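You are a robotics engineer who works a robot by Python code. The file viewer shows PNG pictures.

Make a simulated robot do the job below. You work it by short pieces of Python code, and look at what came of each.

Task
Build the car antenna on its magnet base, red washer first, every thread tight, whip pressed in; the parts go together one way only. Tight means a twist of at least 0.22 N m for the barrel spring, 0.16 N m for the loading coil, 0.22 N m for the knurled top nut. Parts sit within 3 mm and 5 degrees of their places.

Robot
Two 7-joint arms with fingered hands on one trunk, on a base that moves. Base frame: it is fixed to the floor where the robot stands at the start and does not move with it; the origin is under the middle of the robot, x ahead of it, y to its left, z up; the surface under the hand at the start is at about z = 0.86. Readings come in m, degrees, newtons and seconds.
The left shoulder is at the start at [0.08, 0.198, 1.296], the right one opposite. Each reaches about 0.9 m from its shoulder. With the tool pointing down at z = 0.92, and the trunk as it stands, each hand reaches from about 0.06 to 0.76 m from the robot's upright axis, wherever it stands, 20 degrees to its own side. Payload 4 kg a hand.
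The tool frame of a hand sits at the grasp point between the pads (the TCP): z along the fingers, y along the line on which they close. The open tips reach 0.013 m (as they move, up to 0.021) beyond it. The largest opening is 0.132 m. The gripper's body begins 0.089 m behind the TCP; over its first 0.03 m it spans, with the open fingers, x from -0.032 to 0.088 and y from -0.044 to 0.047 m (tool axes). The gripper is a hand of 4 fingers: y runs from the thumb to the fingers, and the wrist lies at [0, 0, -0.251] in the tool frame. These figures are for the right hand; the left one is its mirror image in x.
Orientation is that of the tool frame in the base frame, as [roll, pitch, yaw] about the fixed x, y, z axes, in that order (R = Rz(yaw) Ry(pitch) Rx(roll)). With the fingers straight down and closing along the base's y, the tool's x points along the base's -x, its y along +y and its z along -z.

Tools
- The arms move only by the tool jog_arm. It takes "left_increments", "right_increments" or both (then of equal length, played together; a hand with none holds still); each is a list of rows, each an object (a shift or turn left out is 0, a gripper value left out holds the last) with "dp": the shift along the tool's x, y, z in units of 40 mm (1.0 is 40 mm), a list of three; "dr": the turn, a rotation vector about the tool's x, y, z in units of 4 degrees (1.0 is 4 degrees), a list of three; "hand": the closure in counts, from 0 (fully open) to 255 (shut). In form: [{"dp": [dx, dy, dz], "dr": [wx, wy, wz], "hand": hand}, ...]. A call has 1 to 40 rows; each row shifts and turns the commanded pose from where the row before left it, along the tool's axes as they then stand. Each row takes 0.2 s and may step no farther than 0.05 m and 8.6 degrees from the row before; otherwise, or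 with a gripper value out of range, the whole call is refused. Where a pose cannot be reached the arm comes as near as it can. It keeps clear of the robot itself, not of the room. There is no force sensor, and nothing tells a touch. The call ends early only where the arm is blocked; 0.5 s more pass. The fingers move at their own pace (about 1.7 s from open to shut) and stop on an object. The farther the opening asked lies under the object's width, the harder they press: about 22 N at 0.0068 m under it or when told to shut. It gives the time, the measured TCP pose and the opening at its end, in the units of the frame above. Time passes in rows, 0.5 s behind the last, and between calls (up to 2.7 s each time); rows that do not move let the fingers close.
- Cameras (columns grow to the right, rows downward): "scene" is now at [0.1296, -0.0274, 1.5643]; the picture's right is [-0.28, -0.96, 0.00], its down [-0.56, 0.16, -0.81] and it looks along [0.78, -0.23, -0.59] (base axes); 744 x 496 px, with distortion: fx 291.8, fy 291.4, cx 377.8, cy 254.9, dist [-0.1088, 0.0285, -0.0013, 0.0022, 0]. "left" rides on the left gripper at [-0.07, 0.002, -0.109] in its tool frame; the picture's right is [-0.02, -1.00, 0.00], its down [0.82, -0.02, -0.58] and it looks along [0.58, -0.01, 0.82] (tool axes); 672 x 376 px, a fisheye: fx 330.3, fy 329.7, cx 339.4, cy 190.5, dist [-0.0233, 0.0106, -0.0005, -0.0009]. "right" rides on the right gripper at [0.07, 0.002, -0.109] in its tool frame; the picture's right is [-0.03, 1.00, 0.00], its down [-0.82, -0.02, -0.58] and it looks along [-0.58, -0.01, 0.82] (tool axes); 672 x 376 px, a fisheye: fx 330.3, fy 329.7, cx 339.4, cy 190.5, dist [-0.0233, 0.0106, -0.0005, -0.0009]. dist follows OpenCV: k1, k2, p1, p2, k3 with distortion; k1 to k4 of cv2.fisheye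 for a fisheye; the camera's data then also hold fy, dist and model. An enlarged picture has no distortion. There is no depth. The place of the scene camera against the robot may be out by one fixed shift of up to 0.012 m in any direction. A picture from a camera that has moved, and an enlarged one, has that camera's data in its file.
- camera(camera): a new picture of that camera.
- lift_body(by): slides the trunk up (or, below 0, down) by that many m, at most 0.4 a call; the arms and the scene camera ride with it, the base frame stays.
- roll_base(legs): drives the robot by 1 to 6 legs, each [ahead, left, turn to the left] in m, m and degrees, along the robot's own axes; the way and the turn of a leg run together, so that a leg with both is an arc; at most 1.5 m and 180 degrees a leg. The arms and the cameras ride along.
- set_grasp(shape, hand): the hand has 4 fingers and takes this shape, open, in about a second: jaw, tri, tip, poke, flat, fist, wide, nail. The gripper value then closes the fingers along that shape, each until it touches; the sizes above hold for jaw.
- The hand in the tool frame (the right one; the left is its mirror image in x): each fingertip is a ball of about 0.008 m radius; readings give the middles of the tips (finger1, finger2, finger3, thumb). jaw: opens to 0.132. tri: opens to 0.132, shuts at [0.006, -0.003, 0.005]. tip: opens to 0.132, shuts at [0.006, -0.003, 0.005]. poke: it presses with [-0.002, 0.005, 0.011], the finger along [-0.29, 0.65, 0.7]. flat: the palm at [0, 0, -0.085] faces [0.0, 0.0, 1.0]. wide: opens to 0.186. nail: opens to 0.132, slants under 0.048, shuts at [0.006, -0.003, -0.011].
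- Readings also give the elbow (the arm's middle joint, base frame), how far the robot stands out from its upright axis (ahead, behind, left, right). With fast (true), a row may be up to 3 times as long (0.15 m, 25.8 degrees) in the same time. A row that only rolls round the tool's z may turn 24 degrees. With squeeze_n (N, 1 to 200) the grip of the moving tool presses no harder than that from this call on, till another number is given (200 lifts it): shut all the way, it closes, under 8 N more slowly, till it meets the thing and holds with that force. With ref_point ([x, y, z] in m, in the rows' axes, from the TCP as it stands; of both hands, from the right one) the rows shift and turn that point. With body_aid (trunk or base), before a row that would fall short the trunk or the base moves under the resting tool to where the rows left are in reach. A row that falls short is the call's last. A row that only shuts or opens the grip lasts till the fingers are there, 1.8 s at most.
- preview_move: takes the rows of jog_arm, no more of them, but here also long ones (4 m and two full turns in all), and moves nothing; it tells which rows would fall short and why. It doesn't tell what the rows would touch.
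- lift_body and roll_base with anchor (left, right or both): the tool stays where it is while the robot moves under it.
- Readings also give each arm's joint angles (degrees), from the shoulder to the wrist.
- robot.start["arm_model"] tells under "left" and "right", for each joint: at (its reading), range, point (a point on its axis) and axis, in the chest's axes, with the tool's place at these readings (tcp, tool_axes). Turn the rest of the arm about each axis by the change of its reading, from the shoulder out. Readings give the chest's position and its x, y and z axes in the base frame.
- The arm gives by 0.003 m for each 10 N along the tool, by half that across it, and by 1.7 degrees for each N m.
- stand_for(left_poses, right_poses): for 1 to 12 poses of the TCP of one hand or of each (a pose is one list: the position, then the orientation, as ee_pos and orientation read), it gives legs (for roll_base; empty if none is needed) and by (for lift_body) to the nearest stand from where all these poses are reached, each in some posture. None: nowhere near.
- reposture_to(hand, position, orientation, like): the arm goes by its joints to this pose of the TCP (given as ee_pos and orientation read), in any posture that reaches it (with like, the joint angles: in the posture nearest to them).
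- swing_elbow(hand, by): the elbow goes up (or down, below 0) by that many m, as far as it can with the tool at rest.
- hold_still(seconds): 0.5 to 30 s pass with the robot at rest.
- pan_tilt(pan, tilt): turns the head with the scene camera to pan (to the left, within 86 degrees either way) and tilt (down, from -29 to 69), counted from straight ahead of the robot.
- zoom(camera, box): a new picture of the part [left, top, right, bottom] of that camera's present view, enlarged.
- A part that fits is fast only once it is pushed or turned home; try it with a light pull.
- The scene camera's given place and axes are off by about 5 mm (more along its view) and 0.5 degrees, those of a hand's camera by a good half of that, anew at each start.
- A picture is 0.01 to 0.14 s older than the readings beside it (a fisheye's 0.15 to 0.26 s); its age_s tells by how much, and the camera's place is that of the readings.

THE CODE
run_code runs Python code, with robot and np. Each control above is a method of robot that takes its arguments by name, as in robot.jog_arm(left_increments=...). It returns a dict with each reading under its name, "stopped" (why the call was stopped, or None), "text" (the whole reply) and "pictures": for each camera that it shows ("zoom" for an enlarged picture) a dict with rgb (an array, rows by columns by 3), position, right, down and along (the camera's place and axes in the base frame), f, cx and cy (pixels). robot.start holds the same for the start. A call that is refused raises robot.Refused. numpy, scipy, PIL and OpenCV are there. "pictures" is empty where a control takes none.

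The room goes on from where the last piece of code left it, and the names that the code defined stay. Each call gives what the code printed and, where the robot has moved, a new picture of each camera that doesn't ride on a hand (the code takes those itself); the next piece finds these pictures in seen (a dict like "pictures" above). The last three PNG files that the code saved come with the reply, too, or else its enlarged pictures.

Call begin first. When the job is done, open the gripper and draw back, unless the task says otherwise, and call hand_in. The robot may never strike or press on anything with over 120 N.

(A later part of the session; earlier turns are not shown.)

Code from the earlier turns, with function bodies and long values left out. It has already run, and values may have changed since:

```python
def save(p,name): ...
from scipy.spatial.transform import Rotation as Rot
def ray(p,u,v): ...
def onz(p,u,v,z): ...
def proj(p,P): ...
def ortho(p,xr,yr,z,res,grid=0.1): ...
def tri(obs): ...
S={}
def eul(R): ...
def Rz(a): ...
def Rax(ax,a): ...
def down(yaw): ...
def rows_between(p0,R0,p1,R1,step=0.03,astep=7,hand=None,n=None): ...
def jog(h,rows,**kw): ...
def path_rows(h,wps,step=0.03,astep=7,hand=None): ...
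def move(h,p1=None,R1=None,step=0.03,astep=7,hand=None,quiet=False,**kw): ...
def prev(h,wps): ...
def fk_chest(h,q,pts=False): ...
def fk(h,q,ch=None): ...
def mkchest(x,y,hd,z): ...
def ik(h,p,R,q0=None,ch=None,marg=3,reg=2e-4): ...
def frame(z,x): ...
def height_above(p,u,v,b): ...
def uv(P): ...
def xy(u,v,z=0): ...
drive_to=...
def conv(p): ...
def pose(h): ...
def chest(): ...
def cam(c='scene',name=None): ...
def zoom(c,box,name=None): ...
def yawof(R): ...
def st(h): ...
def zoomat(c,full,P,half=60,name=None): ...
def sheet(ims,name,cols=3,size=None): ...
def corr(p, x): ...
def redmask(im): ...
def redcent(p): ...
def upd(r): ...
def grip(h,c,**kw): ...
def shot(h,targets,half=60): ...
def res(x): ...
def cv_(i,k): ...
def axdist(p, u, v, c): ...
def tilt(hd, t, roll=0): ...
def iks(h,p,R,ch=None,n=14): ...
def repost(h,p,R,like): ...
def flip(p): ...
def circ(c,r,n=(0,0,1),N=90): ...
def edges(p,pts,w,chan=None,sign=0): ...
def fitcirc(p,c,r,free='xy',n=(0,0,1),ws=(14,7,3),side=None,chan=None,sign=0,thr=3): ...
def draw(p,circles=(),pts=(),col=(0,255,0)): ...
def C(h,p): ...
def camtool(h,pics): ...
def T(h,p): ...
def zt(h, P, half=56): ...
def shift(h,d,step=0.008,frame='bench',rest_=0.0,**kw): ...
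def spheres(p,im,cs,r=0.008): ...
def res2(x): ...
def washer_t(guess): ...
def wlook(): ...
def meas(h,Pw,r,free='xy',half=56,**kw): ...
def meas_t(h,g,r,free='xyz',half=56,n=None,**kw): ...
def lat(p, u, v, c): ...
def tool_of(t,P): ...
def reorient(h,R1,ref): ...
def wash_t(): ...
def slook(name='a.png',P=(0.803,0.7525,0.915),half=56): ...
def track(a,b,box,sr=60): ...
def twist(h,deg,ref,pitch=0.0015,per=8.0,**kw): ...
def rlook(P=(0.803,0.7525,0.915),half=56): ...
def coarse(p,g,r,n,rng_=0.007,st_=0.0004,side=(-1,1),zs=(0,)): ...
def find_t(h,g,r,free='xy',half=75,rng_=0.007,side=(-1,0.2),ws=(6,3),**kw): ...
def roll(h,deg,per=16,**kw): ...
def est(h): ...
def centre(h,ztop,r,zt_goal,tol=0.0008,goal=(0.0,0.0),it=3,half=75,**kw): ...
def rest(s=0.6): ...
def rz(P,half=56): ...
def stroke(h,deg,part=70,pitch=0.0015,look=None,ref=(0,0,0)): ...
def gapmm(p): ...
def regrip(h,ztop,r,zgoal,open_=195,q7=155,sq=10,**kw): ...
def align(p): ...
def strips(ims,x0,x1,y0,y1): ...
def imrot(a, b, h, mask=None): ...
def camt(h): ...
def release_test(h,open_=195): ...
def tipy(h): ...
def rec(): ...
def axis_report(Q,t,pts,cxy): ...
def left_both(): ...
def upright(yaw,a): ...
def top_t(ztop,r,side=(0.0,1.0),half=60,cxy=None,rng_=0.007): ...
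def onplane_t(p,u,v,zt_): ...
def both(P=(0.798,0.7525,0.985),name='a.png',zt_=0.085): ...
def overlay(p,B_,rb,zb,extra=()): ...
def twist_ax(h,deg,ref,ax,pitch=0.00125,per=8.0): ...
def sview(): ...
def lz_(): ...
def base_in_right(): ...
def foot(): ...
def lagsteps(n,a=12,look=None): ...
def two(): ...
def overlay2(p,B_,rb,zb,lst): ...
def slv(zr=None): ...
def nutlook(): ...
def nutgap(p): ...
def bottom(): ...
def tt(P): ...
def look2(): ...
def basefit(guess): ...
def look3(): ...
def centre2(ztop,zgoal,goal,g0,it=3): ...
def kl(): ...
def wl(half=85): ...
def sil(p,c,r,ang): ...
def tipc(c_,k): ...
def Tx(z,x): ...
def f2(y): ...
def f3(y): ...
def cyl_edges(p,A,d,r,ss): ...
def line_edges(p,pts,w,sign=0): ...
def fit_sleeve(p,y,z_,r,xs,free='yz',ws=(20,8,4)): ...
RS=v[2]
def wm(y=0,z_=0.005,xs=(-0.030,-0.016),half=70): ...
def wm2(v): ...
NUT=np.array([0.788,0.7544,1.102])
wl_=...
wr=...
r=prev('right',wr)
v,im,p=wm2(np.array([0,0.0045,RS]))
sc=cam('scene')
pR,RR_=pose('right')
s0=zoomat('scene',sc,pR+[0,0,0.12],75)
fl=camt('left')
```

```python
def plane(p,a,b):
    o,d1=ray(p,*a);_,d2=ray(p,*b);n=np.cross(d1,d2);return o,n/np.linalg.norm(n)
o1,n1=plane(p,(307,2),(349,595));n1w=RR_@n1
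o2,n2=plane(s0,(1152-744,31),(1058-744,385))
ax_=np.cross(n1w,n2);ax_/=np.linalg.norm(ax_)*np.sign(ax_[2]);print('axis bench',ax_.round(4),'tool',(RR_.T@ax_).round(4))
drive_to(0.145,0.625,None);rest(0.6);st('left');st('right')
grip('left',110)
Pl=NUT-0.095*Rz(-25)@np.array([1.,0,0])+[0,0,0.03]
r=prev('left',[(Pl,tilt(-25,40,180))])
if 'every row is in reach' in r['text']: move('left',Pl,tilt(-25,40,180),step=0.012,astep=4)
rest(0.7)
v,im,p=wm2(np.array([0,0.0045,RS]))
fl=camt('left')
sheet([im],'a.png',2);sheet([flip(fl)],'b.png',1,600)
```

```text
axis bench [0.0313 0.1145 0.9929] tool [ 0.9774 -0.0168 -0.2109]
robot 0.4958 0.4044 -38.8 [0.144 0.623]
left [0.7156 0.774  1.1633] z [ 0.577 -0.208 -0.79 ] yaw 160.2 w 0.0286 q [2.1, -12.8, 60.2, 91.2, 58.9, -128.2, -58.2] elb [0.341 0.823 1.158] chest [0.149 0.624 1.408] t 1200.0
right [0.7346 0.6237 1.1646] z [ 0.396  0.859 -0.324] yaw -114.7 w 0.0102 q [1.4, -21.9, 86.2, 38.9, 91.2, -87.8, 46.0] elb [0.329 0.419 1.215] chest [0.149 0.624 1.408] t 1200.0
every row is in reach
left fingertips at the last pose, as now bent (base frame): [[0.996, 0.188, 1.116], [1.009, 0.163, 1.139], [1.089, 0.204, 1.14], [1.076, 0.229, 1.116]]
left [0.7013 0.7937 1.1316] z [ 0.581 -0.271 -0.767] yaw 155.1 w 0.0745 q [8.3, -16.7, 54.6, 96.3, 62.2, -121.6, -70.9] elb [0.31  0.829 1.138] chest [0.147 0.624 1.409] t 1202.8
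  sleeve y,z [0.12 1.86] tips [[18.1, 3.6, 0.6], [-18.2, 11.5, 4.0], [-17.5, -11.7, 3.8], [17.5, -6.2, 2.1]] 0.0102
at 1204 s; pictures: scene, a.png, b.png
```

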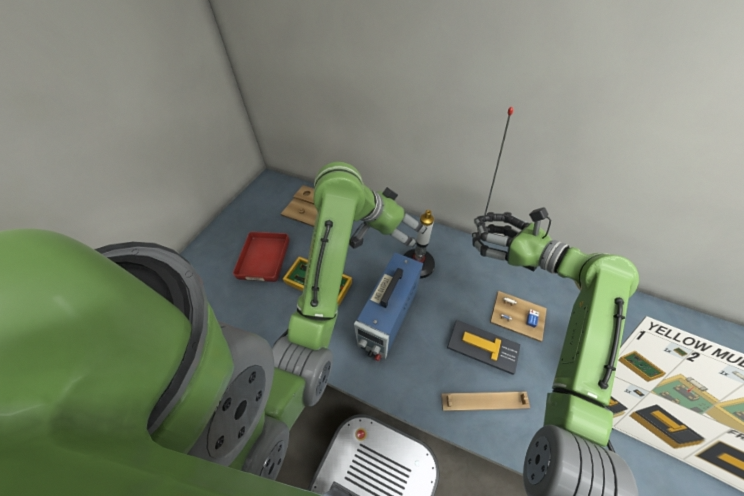

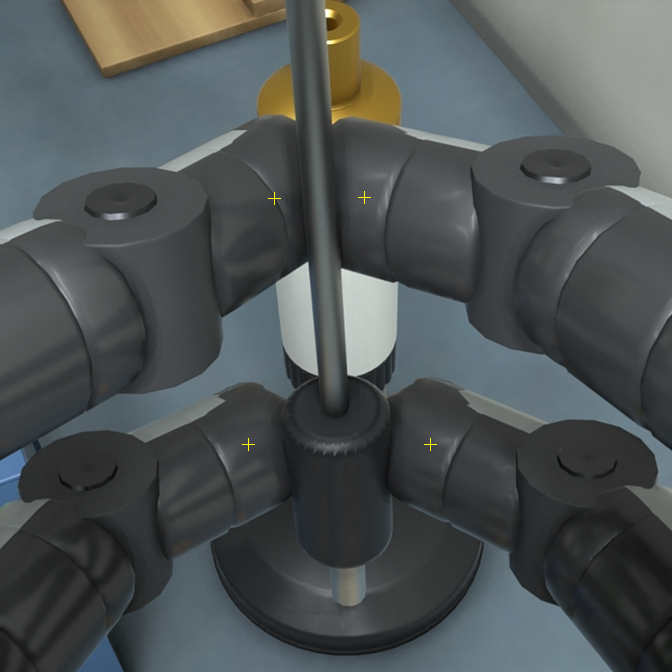

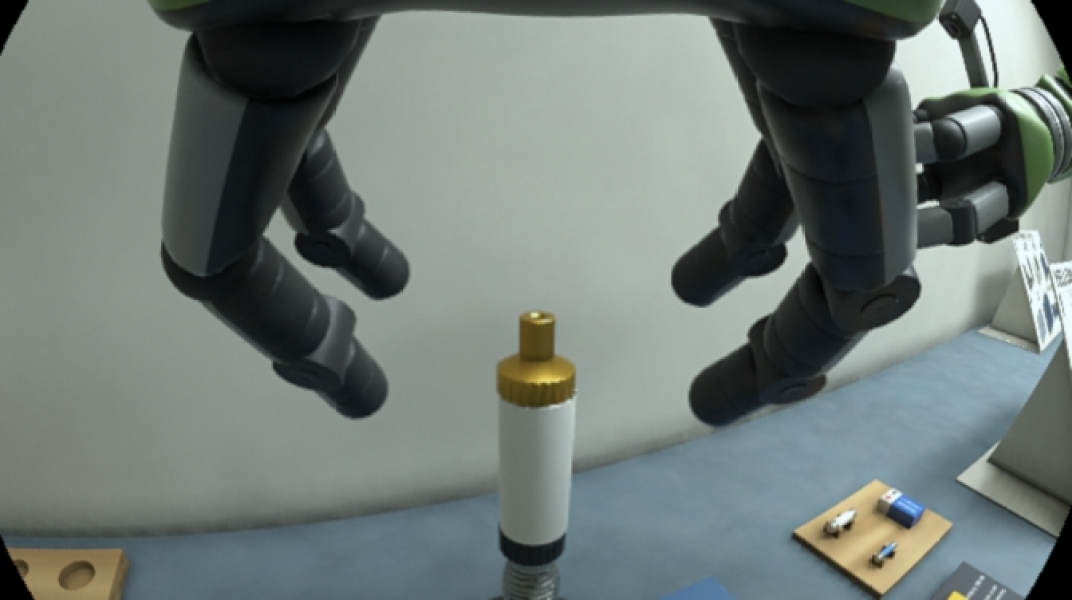

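```python
WA=np.array([0.9774,-0.0168,-0.2109]);WA/=np.linalg.norm(WA)
def vert(R,a):
    w=R@a;k=np.cross(w,[0,0,1.]);s=np.linalg.norm(k)
    return Rot.from_rotvec(k/s*np.arcsin(s)).as_matrix()@R
RI=vert(tilt(65,78,180),WA)
o,d=ray(p,349,592);A0=np.array([-0.018,0.0,0.003])
# nearest point of the whip's axis to the ray through the pin's end
M=np.stack([WA,-d],1);t_=np.linalg.lstsq(M,o-A0,rcond=None)[0];PIN=A0+t_[0]*WA;print(PIN,o+d*t_[1])
PIN=o+d*t_[1]
goal=NUT+[0,0,0.015]-RI@PIN;print(goal)
wr=[(goal+[-0.02,-0.045,0.002],RI),(goal,RI)]
r=prev('right',wr)
if 'every row is in reach' in r['text']:
    jog('right',path_rows('right',wr,0.01,3));rest(0.9)
st('right')
def two(hl=56,hr=56,zc=0.008):
    fl=camt('left');zl=zoomat('left',C('left',fl),NUT+[0,0,zc],hl)
    zr=zt('right',PIN,hr)
    return C('left',zl),zr,fl
zl,zr,fl=two()
sheet([flip(zl),zr],'a.png',2);sheet([flip(fl)],'b.png',1,600)
```

```text
[-0.05010703  0.00055187  0.00992794] [-0.05011036  0.00042917  0.00992225]
[0.78875659 0.75500751 1.16807585]
every row is in reach
right fingertips at the last pose, as now bent (base frame): [[1.091, 0.113, 1.185], [1.091, 0.105, 1.149], [1.08, 0.124, 1.15], [1.088, 0.122, 1.185]]
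right [0.7882 0.7566 1.1666] z [ 0.409  0.889 -0.207] yaw -115.9 w 0.0102 q [-14.1, -1.0, 69.4, 29.9, 87.1, -65.3, 37.8] elb [0.385 0.461 1.21 ] chest [0.149 0.624 1.409] t 1208.1
at 1208 s; pictures: scene, a.png, b.png
```

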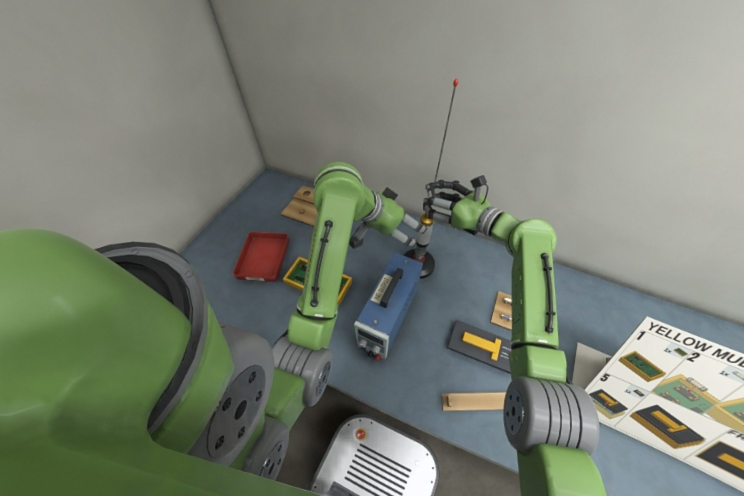

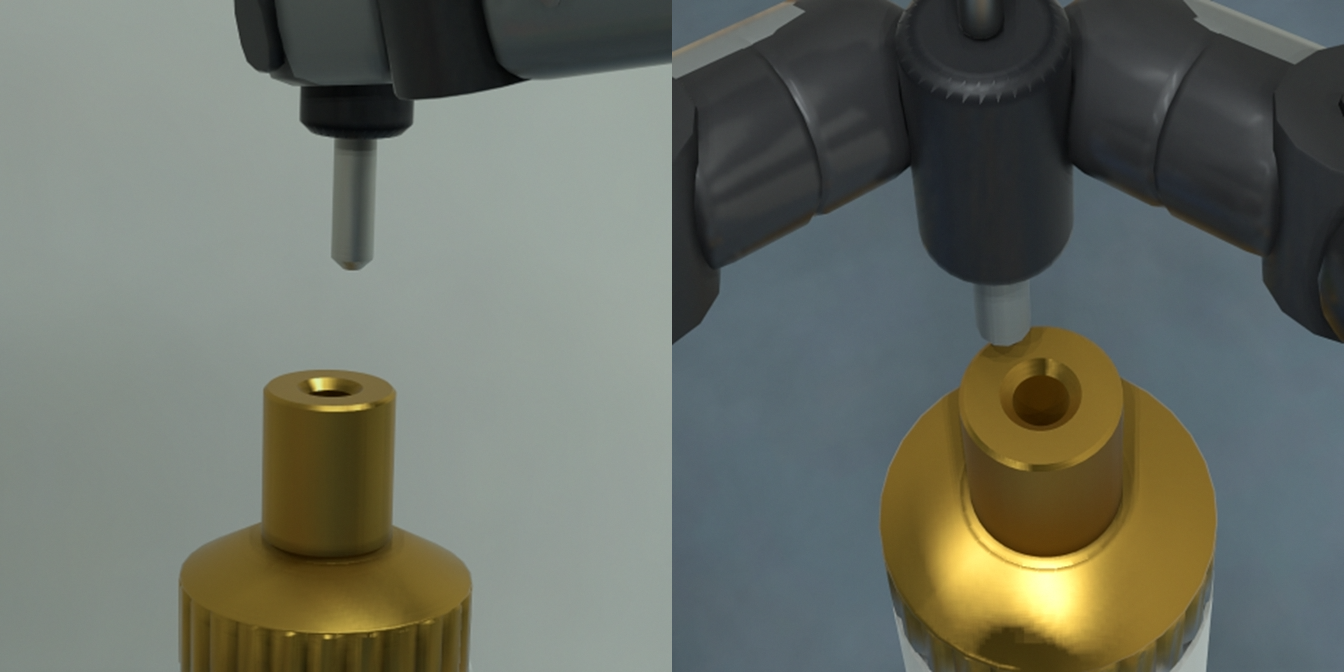

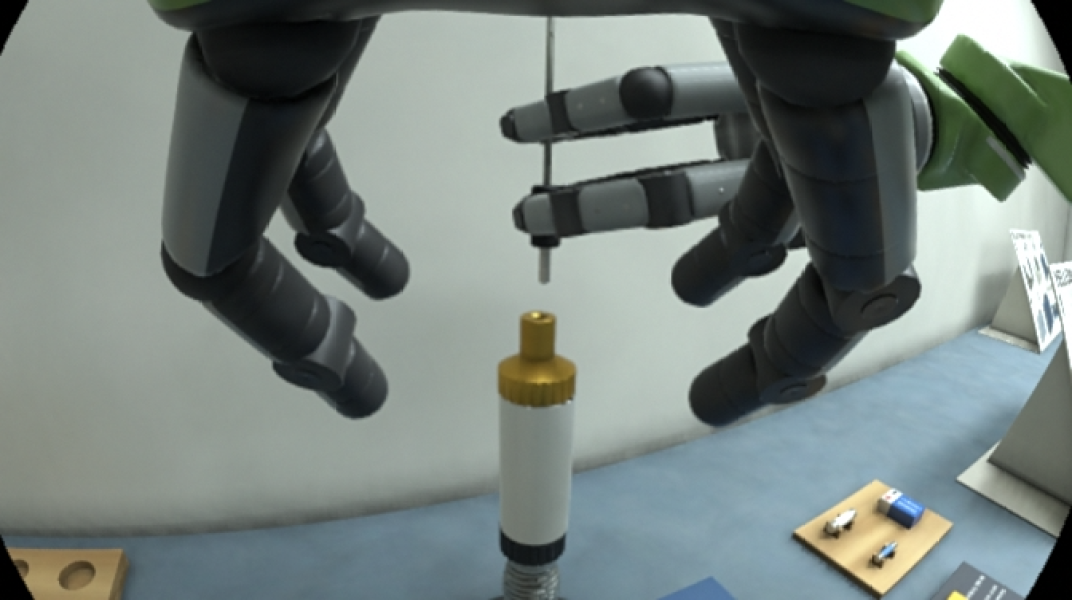

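```python
ZL=flip(zl);ZR=C('right',zr)
Xp,e1=tri([(ZL,(352,265)),(ZR,(331,326))]);Xh,e2=tri([(ZL,(329.5,387)),(ZR,(369,394))])
print(Xp.round(4),e1,Xh.round(4),e2,'d',((Xh-Xp)*1e3).round(2))
# lean of the whip against the stack
z_up=flip(C('left',zoomat('left',C('left',fl),NUT+[0,0,0.075],80)))
z_dn=flip(C('left',zoomat('left',C('left',fl),NUT+[0,0,-0.07],80)))
ims=[]
for q in (z_up,z_dn):
    ims.append(draw(q,pts=[Xp+[0,0,h_] for h_ in np.arange(0,0.13,0.015)] if q is z_up else [Xh+[0,0,-h_] for h_ in np.arange(0,0.16,0.015)]))
zr2=C('right',zt('right',(0.0,0,0.0),150))
ims.append(draw(zr2,pts=[Xp+[0,0,h_] for h_ in np.arange(0,0.13,0.015)]))
sheet(ims,'a.png',3,490)
```

```text
[0.7857 0.7529 1.1187] [0.0003, 0.0003] [0.7894 0.7537 1.103 ] [0.0002, 0.0002] d [  3.67   0.82 -15.7 ]
at 1211 s; pictures: a.png
```

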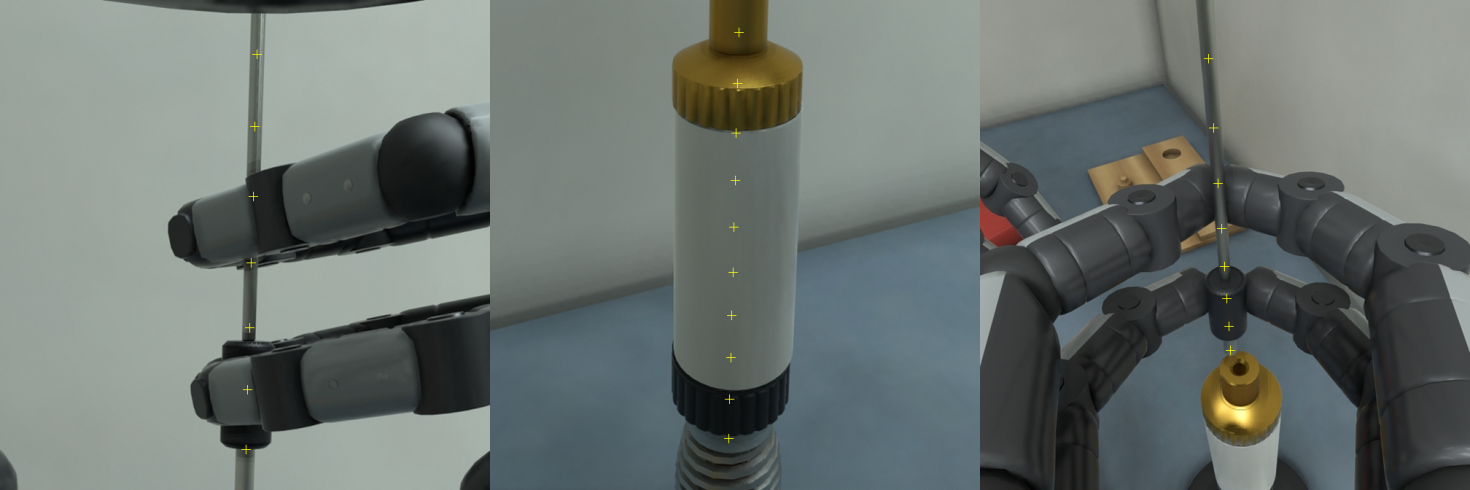

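```python
shift('right',[0.0037,0.0008,-0.0125],step=0.003,rest_=0.9);st('right')
zl,zr,fl=two()
ZL=flip(zl);ZR=C('right',zr)
sheet([ZL,ZR],'a.png',2)
```

```text
right [0.7911 0.7557 1.1549] z [ 0.409  0.889 -0.207] yaw -115.9 w 0.0102 q [-14.0, 0.5, 66.9, 29.2, 88.0, -64.7, 35.5] elb [0.388 0.46  1.212] chest [0.149 0.624 1.409] t 1215.0
at 1215 s; pictures: scene, a.png
```

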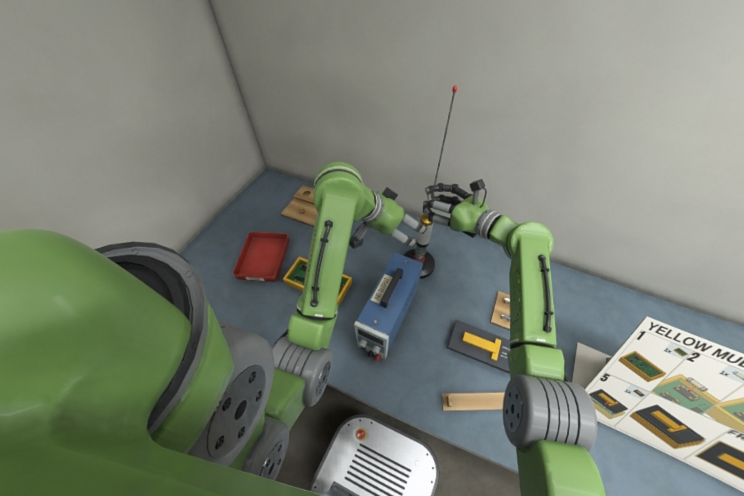

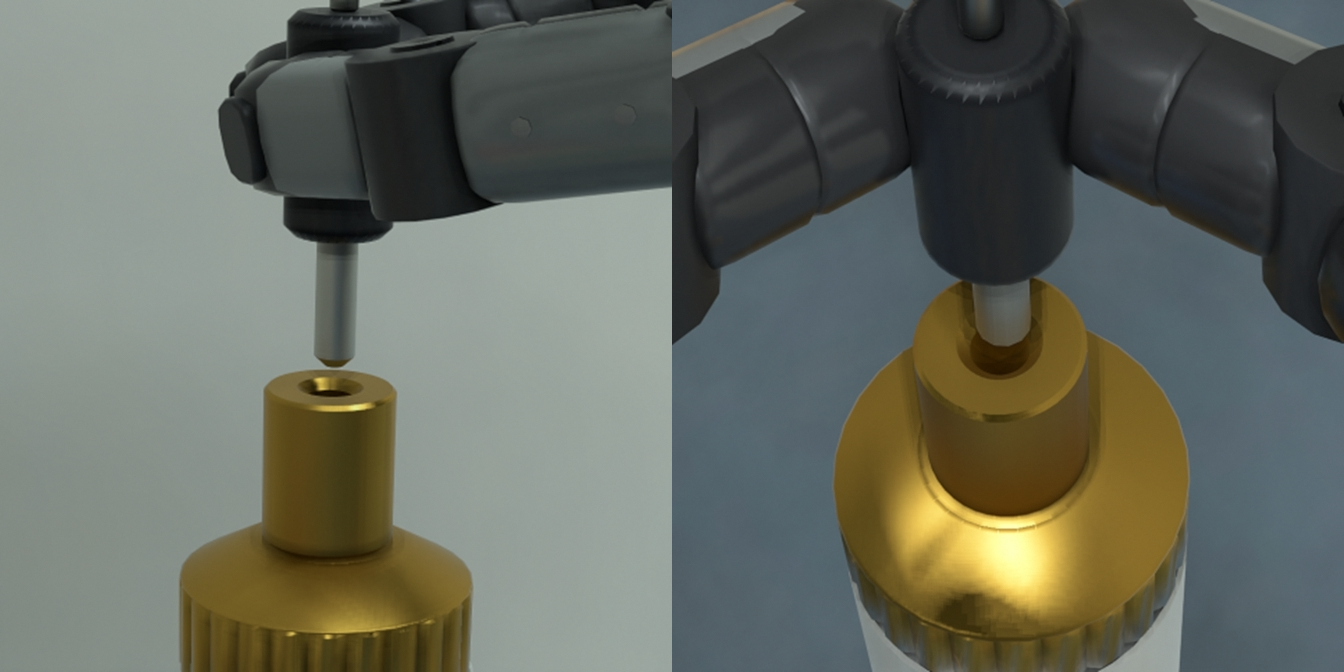

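```python
hz=Rz(65)@np.array([1.,0,0]);hl_=Rz(155)@np.array([1.,0,0])
shift('right',0.0005*hz+0.0003*hl_+[0,0,-0.008],step=0.0016,rest_=0.8);st('right');print(est('right'))
zl,zr,fl=two()
sheet([flip(zl),zr],'a.png',2)
```

```text
right [0.793  0.7572 1.1484] z [ 0.407  0.889 -0.209] yaw -115.8 w 0.0102 q [-14.1, 1.0, 65.6, 29.0, 88.5, -64.2, 34.4] elb [0.389 0.463 1.207] chest [0.149 0.624 1.409] t 1219.7
[0.79261751 0.7572177  1.147888  ]
at 1220 s; pictures: scene, a.png
```

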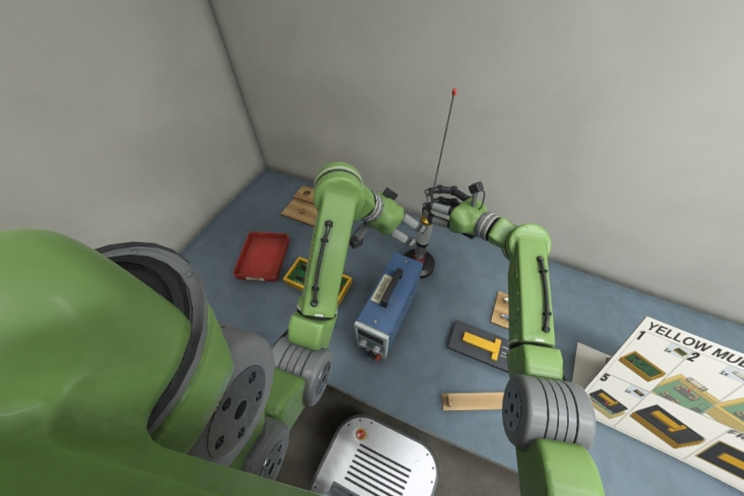

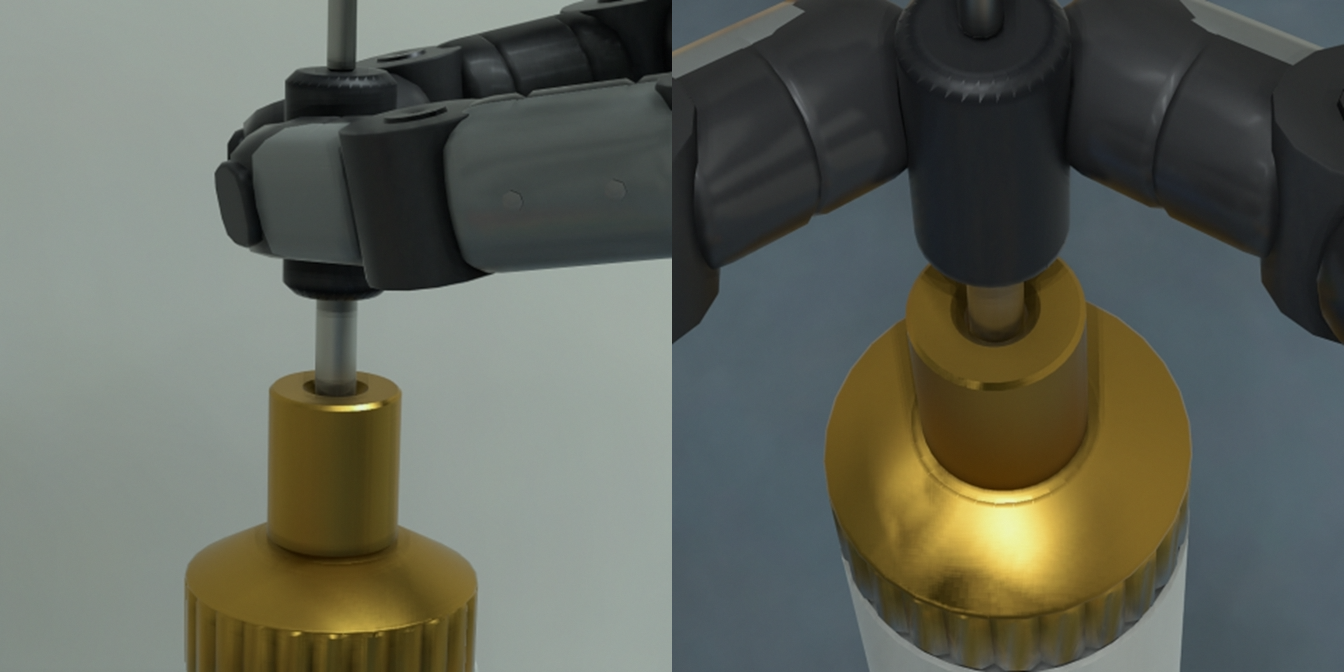

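```python
ims=[]
for dz in (0.005,0.004):
    shift('right',[0,0,-dz],step=0.0013,rest_=0.7);st('right');print(est('right'),(np.array(S['right_fingertips'])*1e3).round(1).tolist())
    zl,zr,fl=two();ims+=[flip(zl),zr]
sheet(ims,'a.png',2,600)
```

```text
right [0.791  0.7567 1.1429] z [ 0.407  0.889 -0.207] yaw -115.8 w 0.0102 q [-14.0, 1.1, 64.9, 29.0, 89.0, -64.1, 33.5] elb [0.393 0.462 1.205] chest [0.148 0.624 1.409] t 1223.8
[0.79157132 0.75661529 1.1429575 ] [[18.1, 3.6, 0.6], [-18.2, 11.5, 4.0], [-17.5, -11.7, 3.8], [17.5, -6.2, 2.1]]
right [0.7926 0.757  1.1421] z [ 0.409  0.889 -0.205] yaw -115.8 w 0.0103 q [-14.1, 1.5, 64.3, 28.9, 89.2, -63.8, 33.0] elb [0.387 0.465 1.206] chest [0.147 0.625 1.408] t 1225.9
[0.79177487 0.75773938 1.1414284 ] [[18.1, 3.6, 0.6], [-17.1, 11.0, 3.2], [-17.5, -11.7, 3.8], [17.5, -6.2, 2.1]]
at 1226 s; pictures: scene, a.png
```

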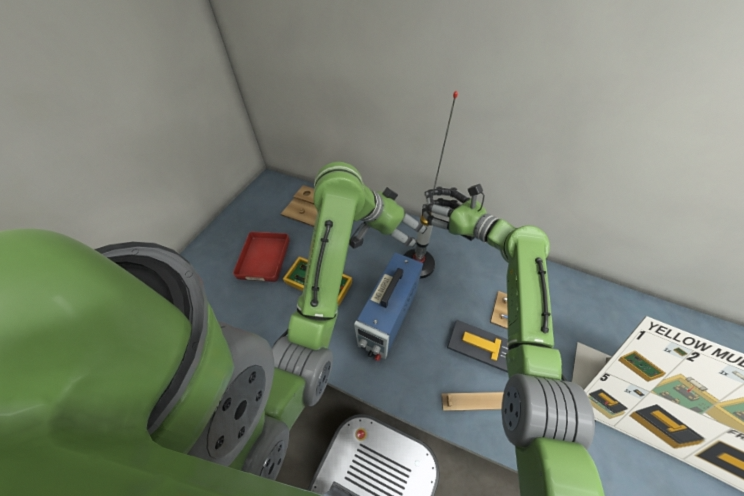

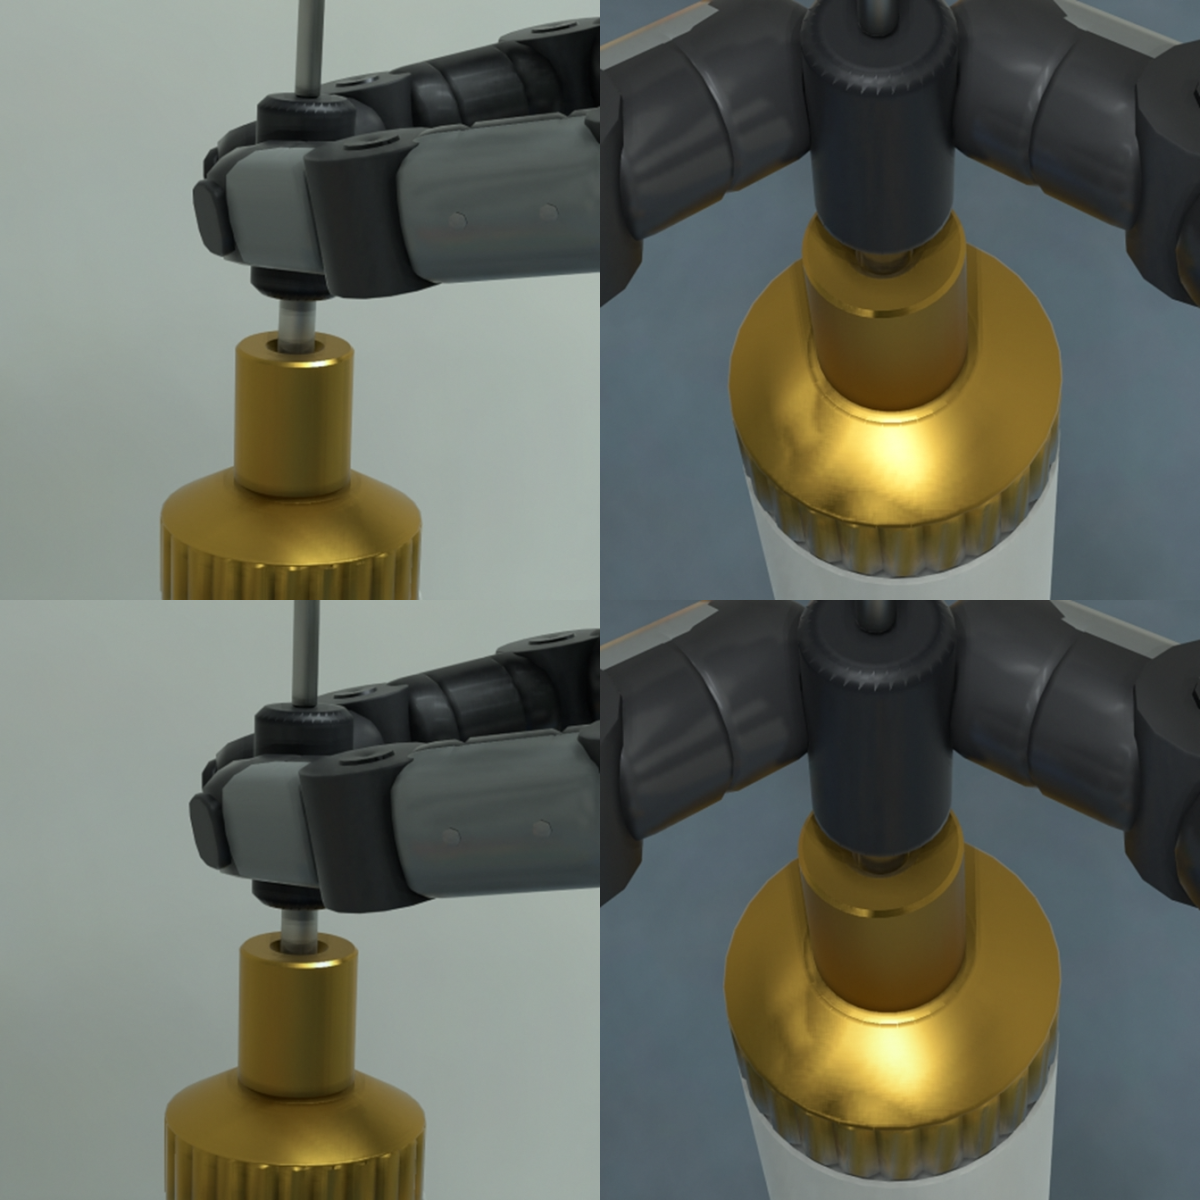

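```python
ims=[]
for dz in (0.003,0.003):
    shift('right',[0,0,-dz],step=0.001,rest_=0.7);st('right');print(est('right'),(np.array(S['right_fingertips'])*1e3).round(1).tolist())
    zl,zr,fl=two();ims+=[flip(zl),zr]
sheet(ims,'a.png',2,600)
```

```text
right [0.7918 0.7564 1.1402] z [ 0.41   0.889 -0.204] yaw -115.8 w 0.0102 q [-14.1, 1.2, 64.2, 29.1, 89.4, -63.7, 32.6] elb [0.39  0.465 1.203] chest [0.146 0.625 1.408] t 1229.7
[0.79093182 0.75725401 1.13965697] [[18.1, 3.6, 0.6], [-17.1, 11.0, 3.2], [-17.5, -11.7, 3.8], [17.5, -6.2, 2.1]]
right [0.794  0.7591 1.1362] z [ 0.41   0.889 -0.204] yaw -115.7 w 0.0098 q [-14.2, 1.6, 63.5, 28.9, 89.6, -63.4, 31.9] elb [0.388 0.467 1.205] chest [0.146 0.626 1.409] t 1231.7
[0.79205284 0.75941267 1.13646119] [[18.1, 3.6, 0.6], [-17.9, 10.2, 2.9], [-17.6, -9.9, 4.3], [17.5, -6.2, 2.1]]
at 1232 s; pictures: scene, a.png
```

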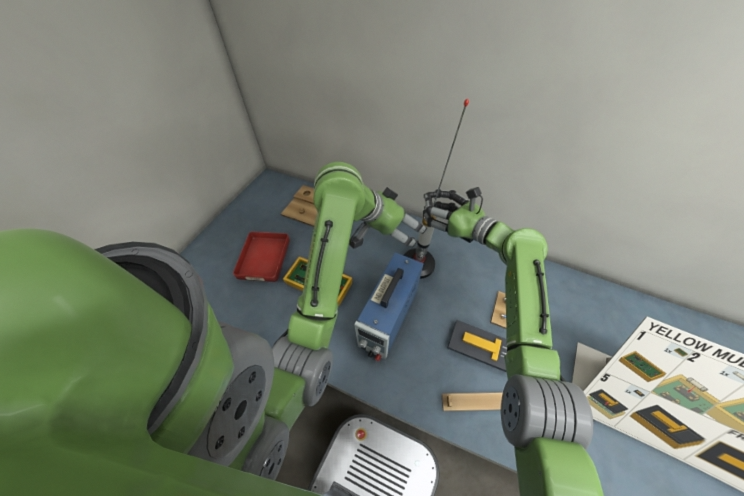

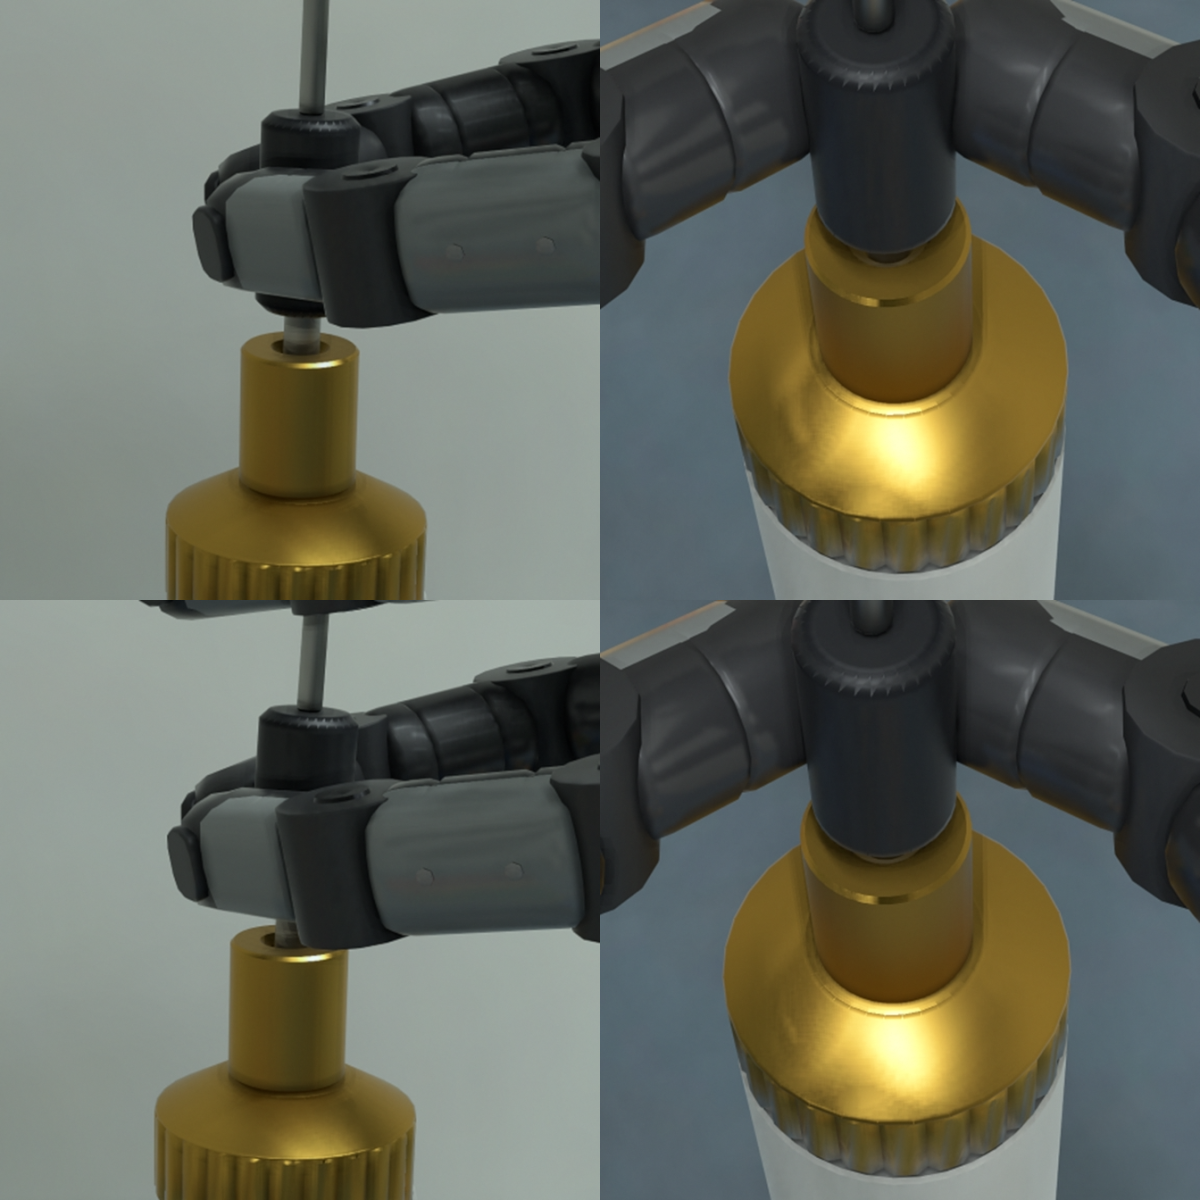

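```python
shift('right',[0,0,0.0015],rest_=0.5)
grip('right',205);rest(0.8);st('right')
shift('right',[0,0,0.012],step=0.003,rest_=0.8);st('right');print(est('right'))
PIN0=PIN.copy()
def two(hl=56,hr=70,zc=0.014):
    fl=camt('left');zl=zoomat('left',C('left',fl),NUT+[0,0,zc],hl)
    zr=zt('right',(-0.03,0,0.005),hr)
    return C('left',zl),zr,fl
zl,zr,fl=two()
sheet([flip(zl),zr],'a.png',2);sheet([flip(fl)],'b.png',1,600)
```

```text
right [0.793  0.7572 1.1339] z [ 0.407  0.889 -0.209] yaw -115.8 w 0.0247 q [-14.1, 1.4, 63.6, 28.9, 89.4, -63.5, 32.1] elb [0.389 0.463 1.202] chest [0.147 0.624 1.41 ] t 1235.5
right [0.7914 0.757  1.1461] z [ 0.407  0.889 -0.207] yaw -115.8 w 0.0247 q [-14.0, 0.8, 65.3, 29.3, 88.6, -64.2, 34.1] elb [0.388 0.464 1.209] chest [0.147 0.624 1.41 ] t 1237.4
[0.79117757 0.75615731 1.14565138]
at 1237 s; pictures: scene, a.png, b.png
```

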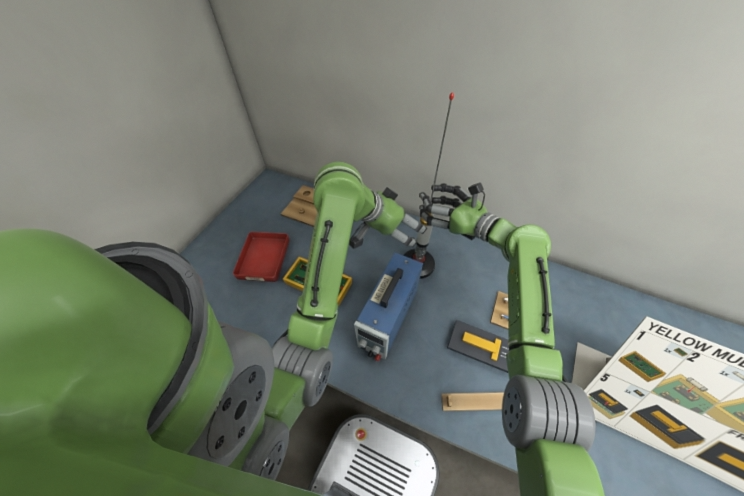

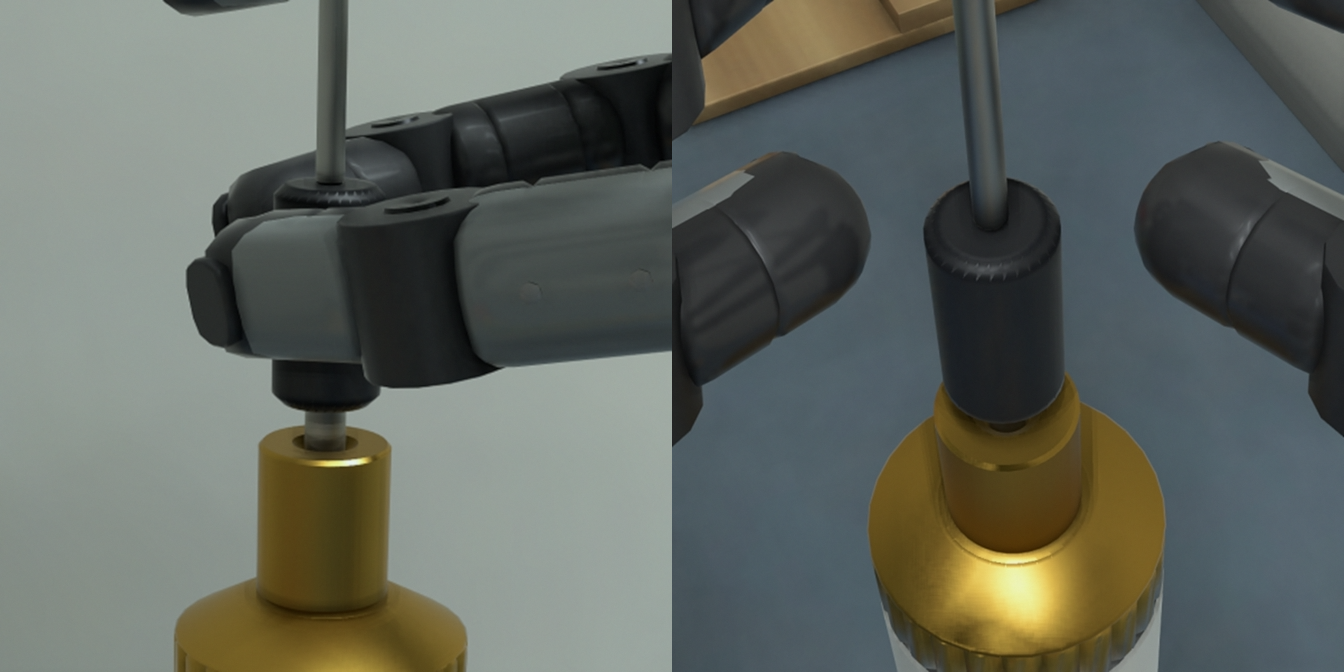

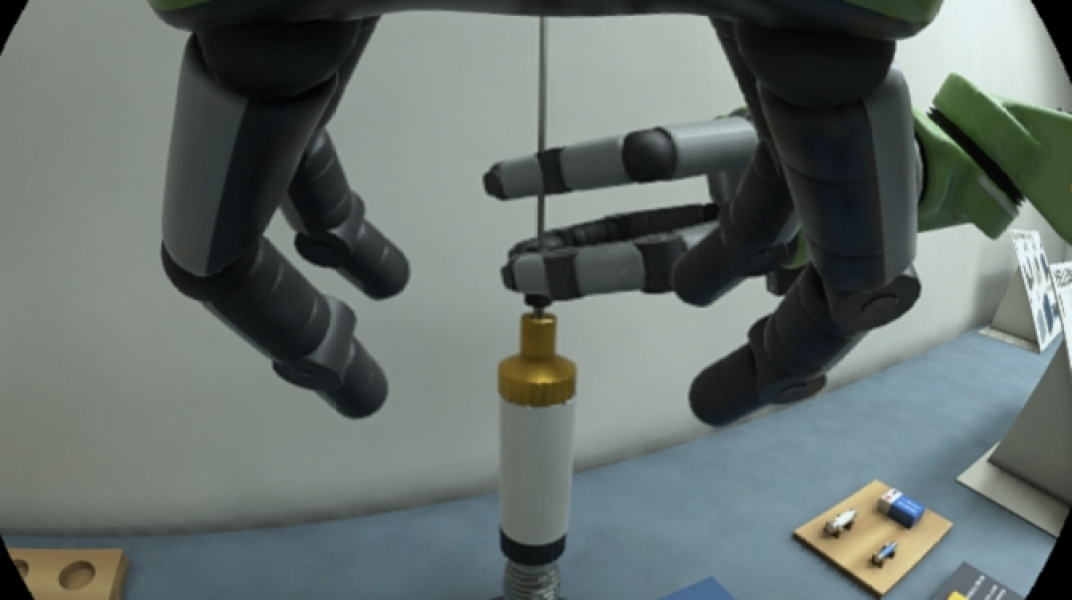

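```python
ZL=flip(zl);ZR=C('right',zr)
Xj,e1=tri([(ZL,(330,184)),(ZR,(318,219))]);print(Xj.round(4),e1)
pR,RR_=pose('right');print('junction in tool',(RR_.T@(Xj-pR)*1e3).round(2))
RP=tilt(65,88,180)
LP=np.array([-0.018,0,0.0052])
goal=Xj+[0,0,0.013]-RP@LP;print(goal,pR)
wr=[(pR+[0,0,0.012],None),(goal,RP)]
r=prev('right',wr)
if 'every row is in reach' in r['text']:
    jog('right',path_rows('right',wr,0.004,2));rest(0.9)
st('right')
def two(hl=64,hr=70,zc=0.022):
    fl=camt('left');zl=zoomat('left',C('left',fl),NUT+[0,0,zc],hl)
    zr=zt('right',(-0.03,0,0.005),hr)
    return C('left',zl),zr,fl
zl,zr,fl=two();ZL=flip(zl);ZR=C('right',zr)
pR,RR_=pose('right');tp=[pR+RR_@np.array(t) for t in S['right_fingertips']]
sheet([draw(ZL,pts=tp+[pR+RR_@LP]),draw(ZR,pts=tp+[pR+RR_@LP])],'a.png',2)
```

```text
[0.7881 0.7551 1.134 ] [0.0002, 0.0002]
junction in tool [-12.5   -1.95  -0.52]
[0.78613134 0.75097503 1.16518842] [0.79135912 0.75700582 1.1461    ]
every row is in reach
right fingertips at the last pose, as now bent (base frame): [[1.097, 0.096, 1.182], [1.096, 0.095, 1.146], [1.077, 0.133, 1.146], [1.077, 0.133, 1.182]]
right [0.7871 0.7511 1.1623] z [ 0.426  0.904 -0.036] yaw -114.9 w 0.0247 q [-13.2, -1.3, 61.0, 34.6, 100.8, -61.7, 23.1] elb [0.378 0.459 1.184] chest [0.147 0.624 1.41 ] t 1240.6
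at 1241 s; pictures: scene, a.png
```

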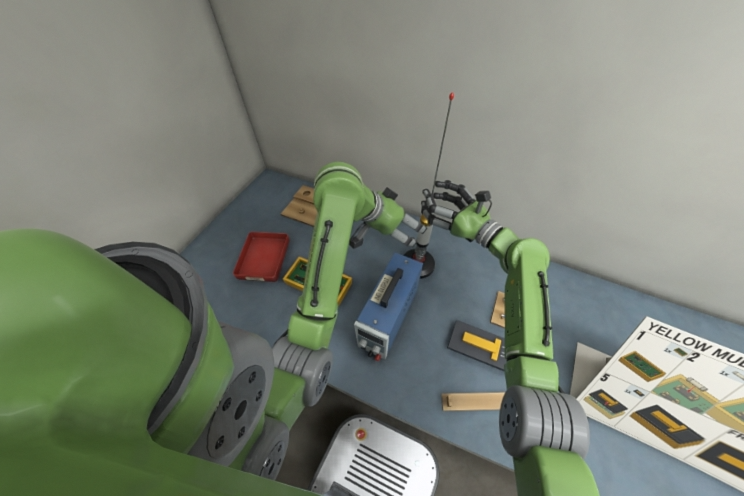

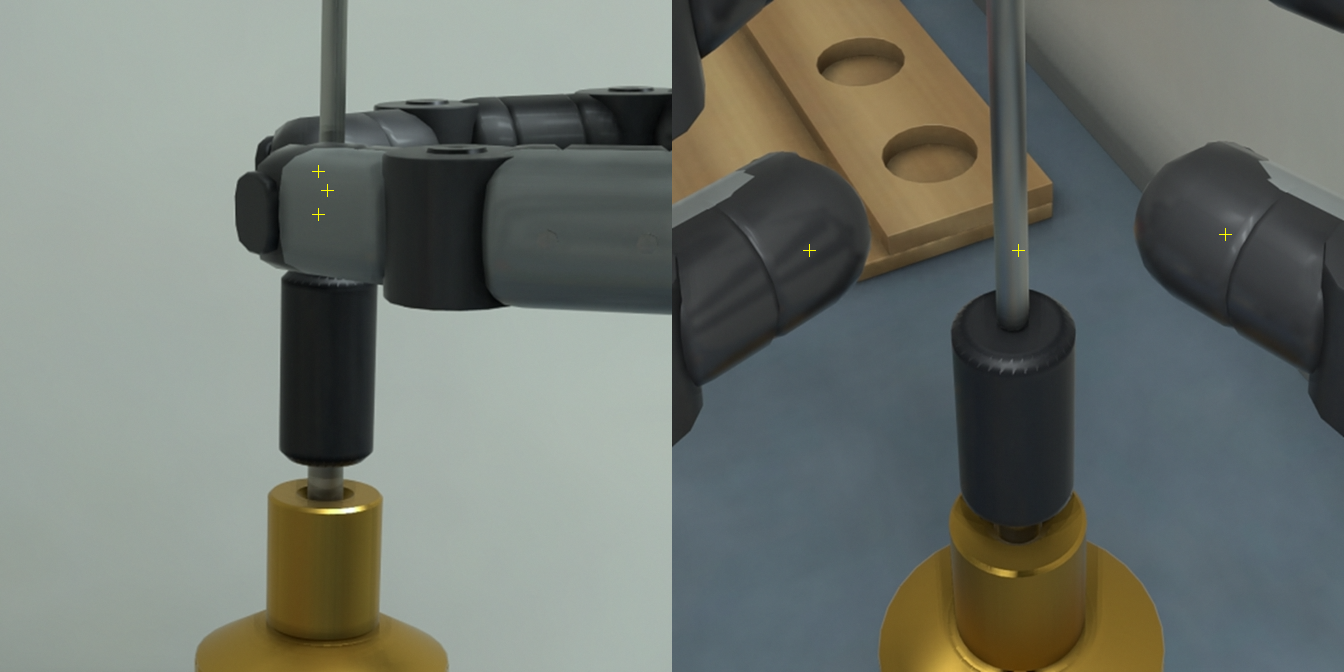

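```python
print((np.array(S['right_fingertips'])*1e3).round(1).tolist())
shift('right',[0.002,0.0006,-0.0008],frame='tool',rest_=0.5)
grip('right',235,squeeze_n=200);rest(0.4)
grip('right',247);rest(0.8);st('right');print((np.array(S['right_fingertips'])*1e3).round(1).tolist())
zl,zr,fl=two();ZL=flip(zl)
zr=zt('right',(-0.008,0,0.005),90)
sheet([ZL,zr],'a.png',2)
```

```text
[[18.2, 21.5, 5.6], [-17.8, 20.6, 6.7], [-18.2, -20.9, 6.1], [18.5, -20.2, 5.0]]
right [0.7868 0.749  1.1666] z [ 0.426  0.904 -0.038] yaw -115.0 w 0.0058 q [-13.0, -1.6, 61.6, 34.7, 100.5, -62.0, 23.9] elb [0.375 0.456 1.187] chest [0.147 0.625 1.408] t 1245.2
[[17.7, 6.8, 4.5], [-18.0, 7.5, 2.6], [-18.5, -8.0, 4.4], [18.1, -8.6, 4.2]]
at 1245 s; pictures: scene, a.png
```

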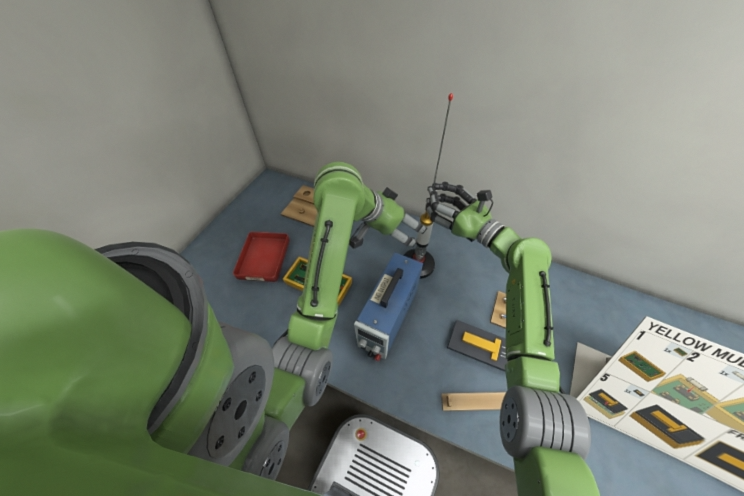

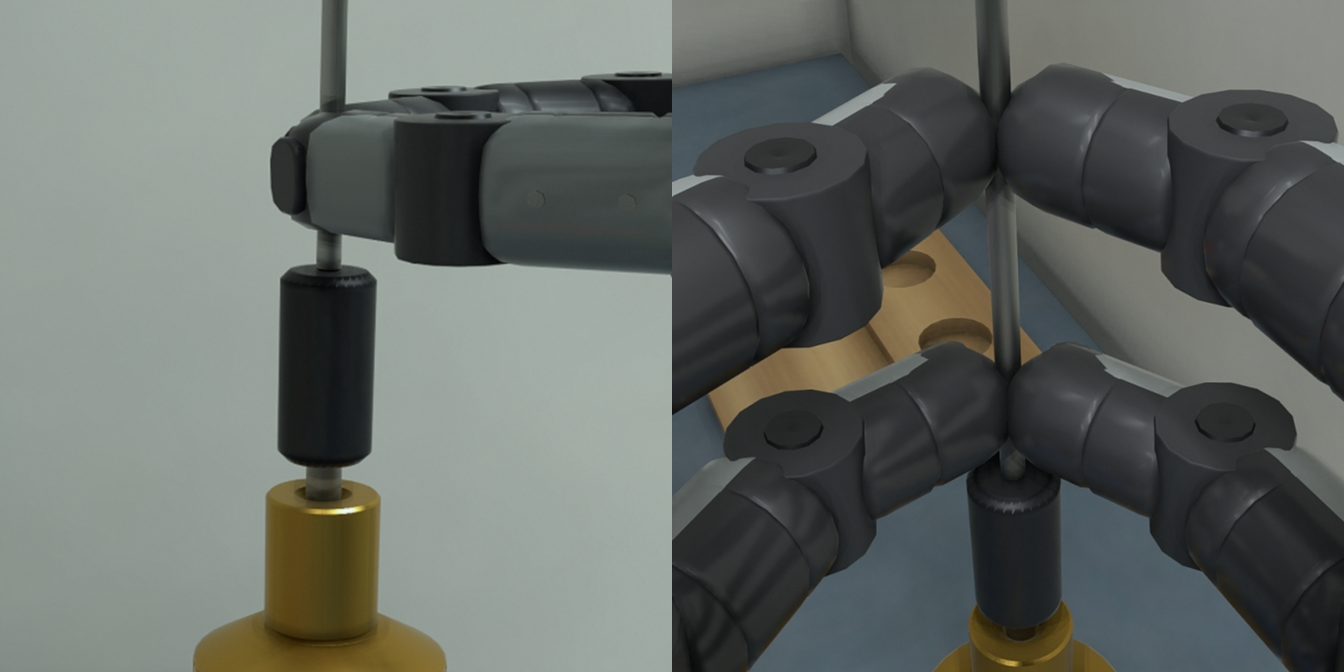

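```python
grip('right',232);rest(0.6)
shift('right',[-0.0045,0.0,0.0024],frame='tool',step=0.002,rest_=0.8);st('right');print(est('right'))
zl,zr,fl=two();ims=[flip(zl),zt('right',(-0.008,0,0.005),90)]
grip('right',246);rest(0.8);st('right');print((np.array(S['right_fingertips'])*1e3).round(1).tolist())
zl,zr,fl=two();ims+=[flip(zl),zt('right',(-0.008,0,0.005),90)]
sheet(ims,'a.png',2,600)
```

```text
right [0.7883 0.7518 1.1617] z [ 0.429  0.902 -0.036] yaw -115.1 w 0.0114 q [-13.3, -1.1, 60.6, 34.5, 101.0, -61.5, 22.8] elb [0.378 0.46  1.189] chest [0.147 0.626 1.408] t 1248.9
[0.78772793 0.75230463 1.1613921 ]
right [0.7879 0.7514 1.1622] z [ 0.428  0.903 -0.036] yaw -115.0 w 0.0044 q [-13.3, -1.1, 60.6, 34.5, 101.0, -61.5, 22.8] elb [0.378 0.459 1.188] chest [0.147 0.624 1.41 ] t 1250.8
[[18.5, 9.9, 5.0], [-18.2, 10.2, 5.9], [-17.6, -9.7, 5.6], [18.1, -10.7, 6.1]]
at 1251 s; pictures: scene, a.png
```

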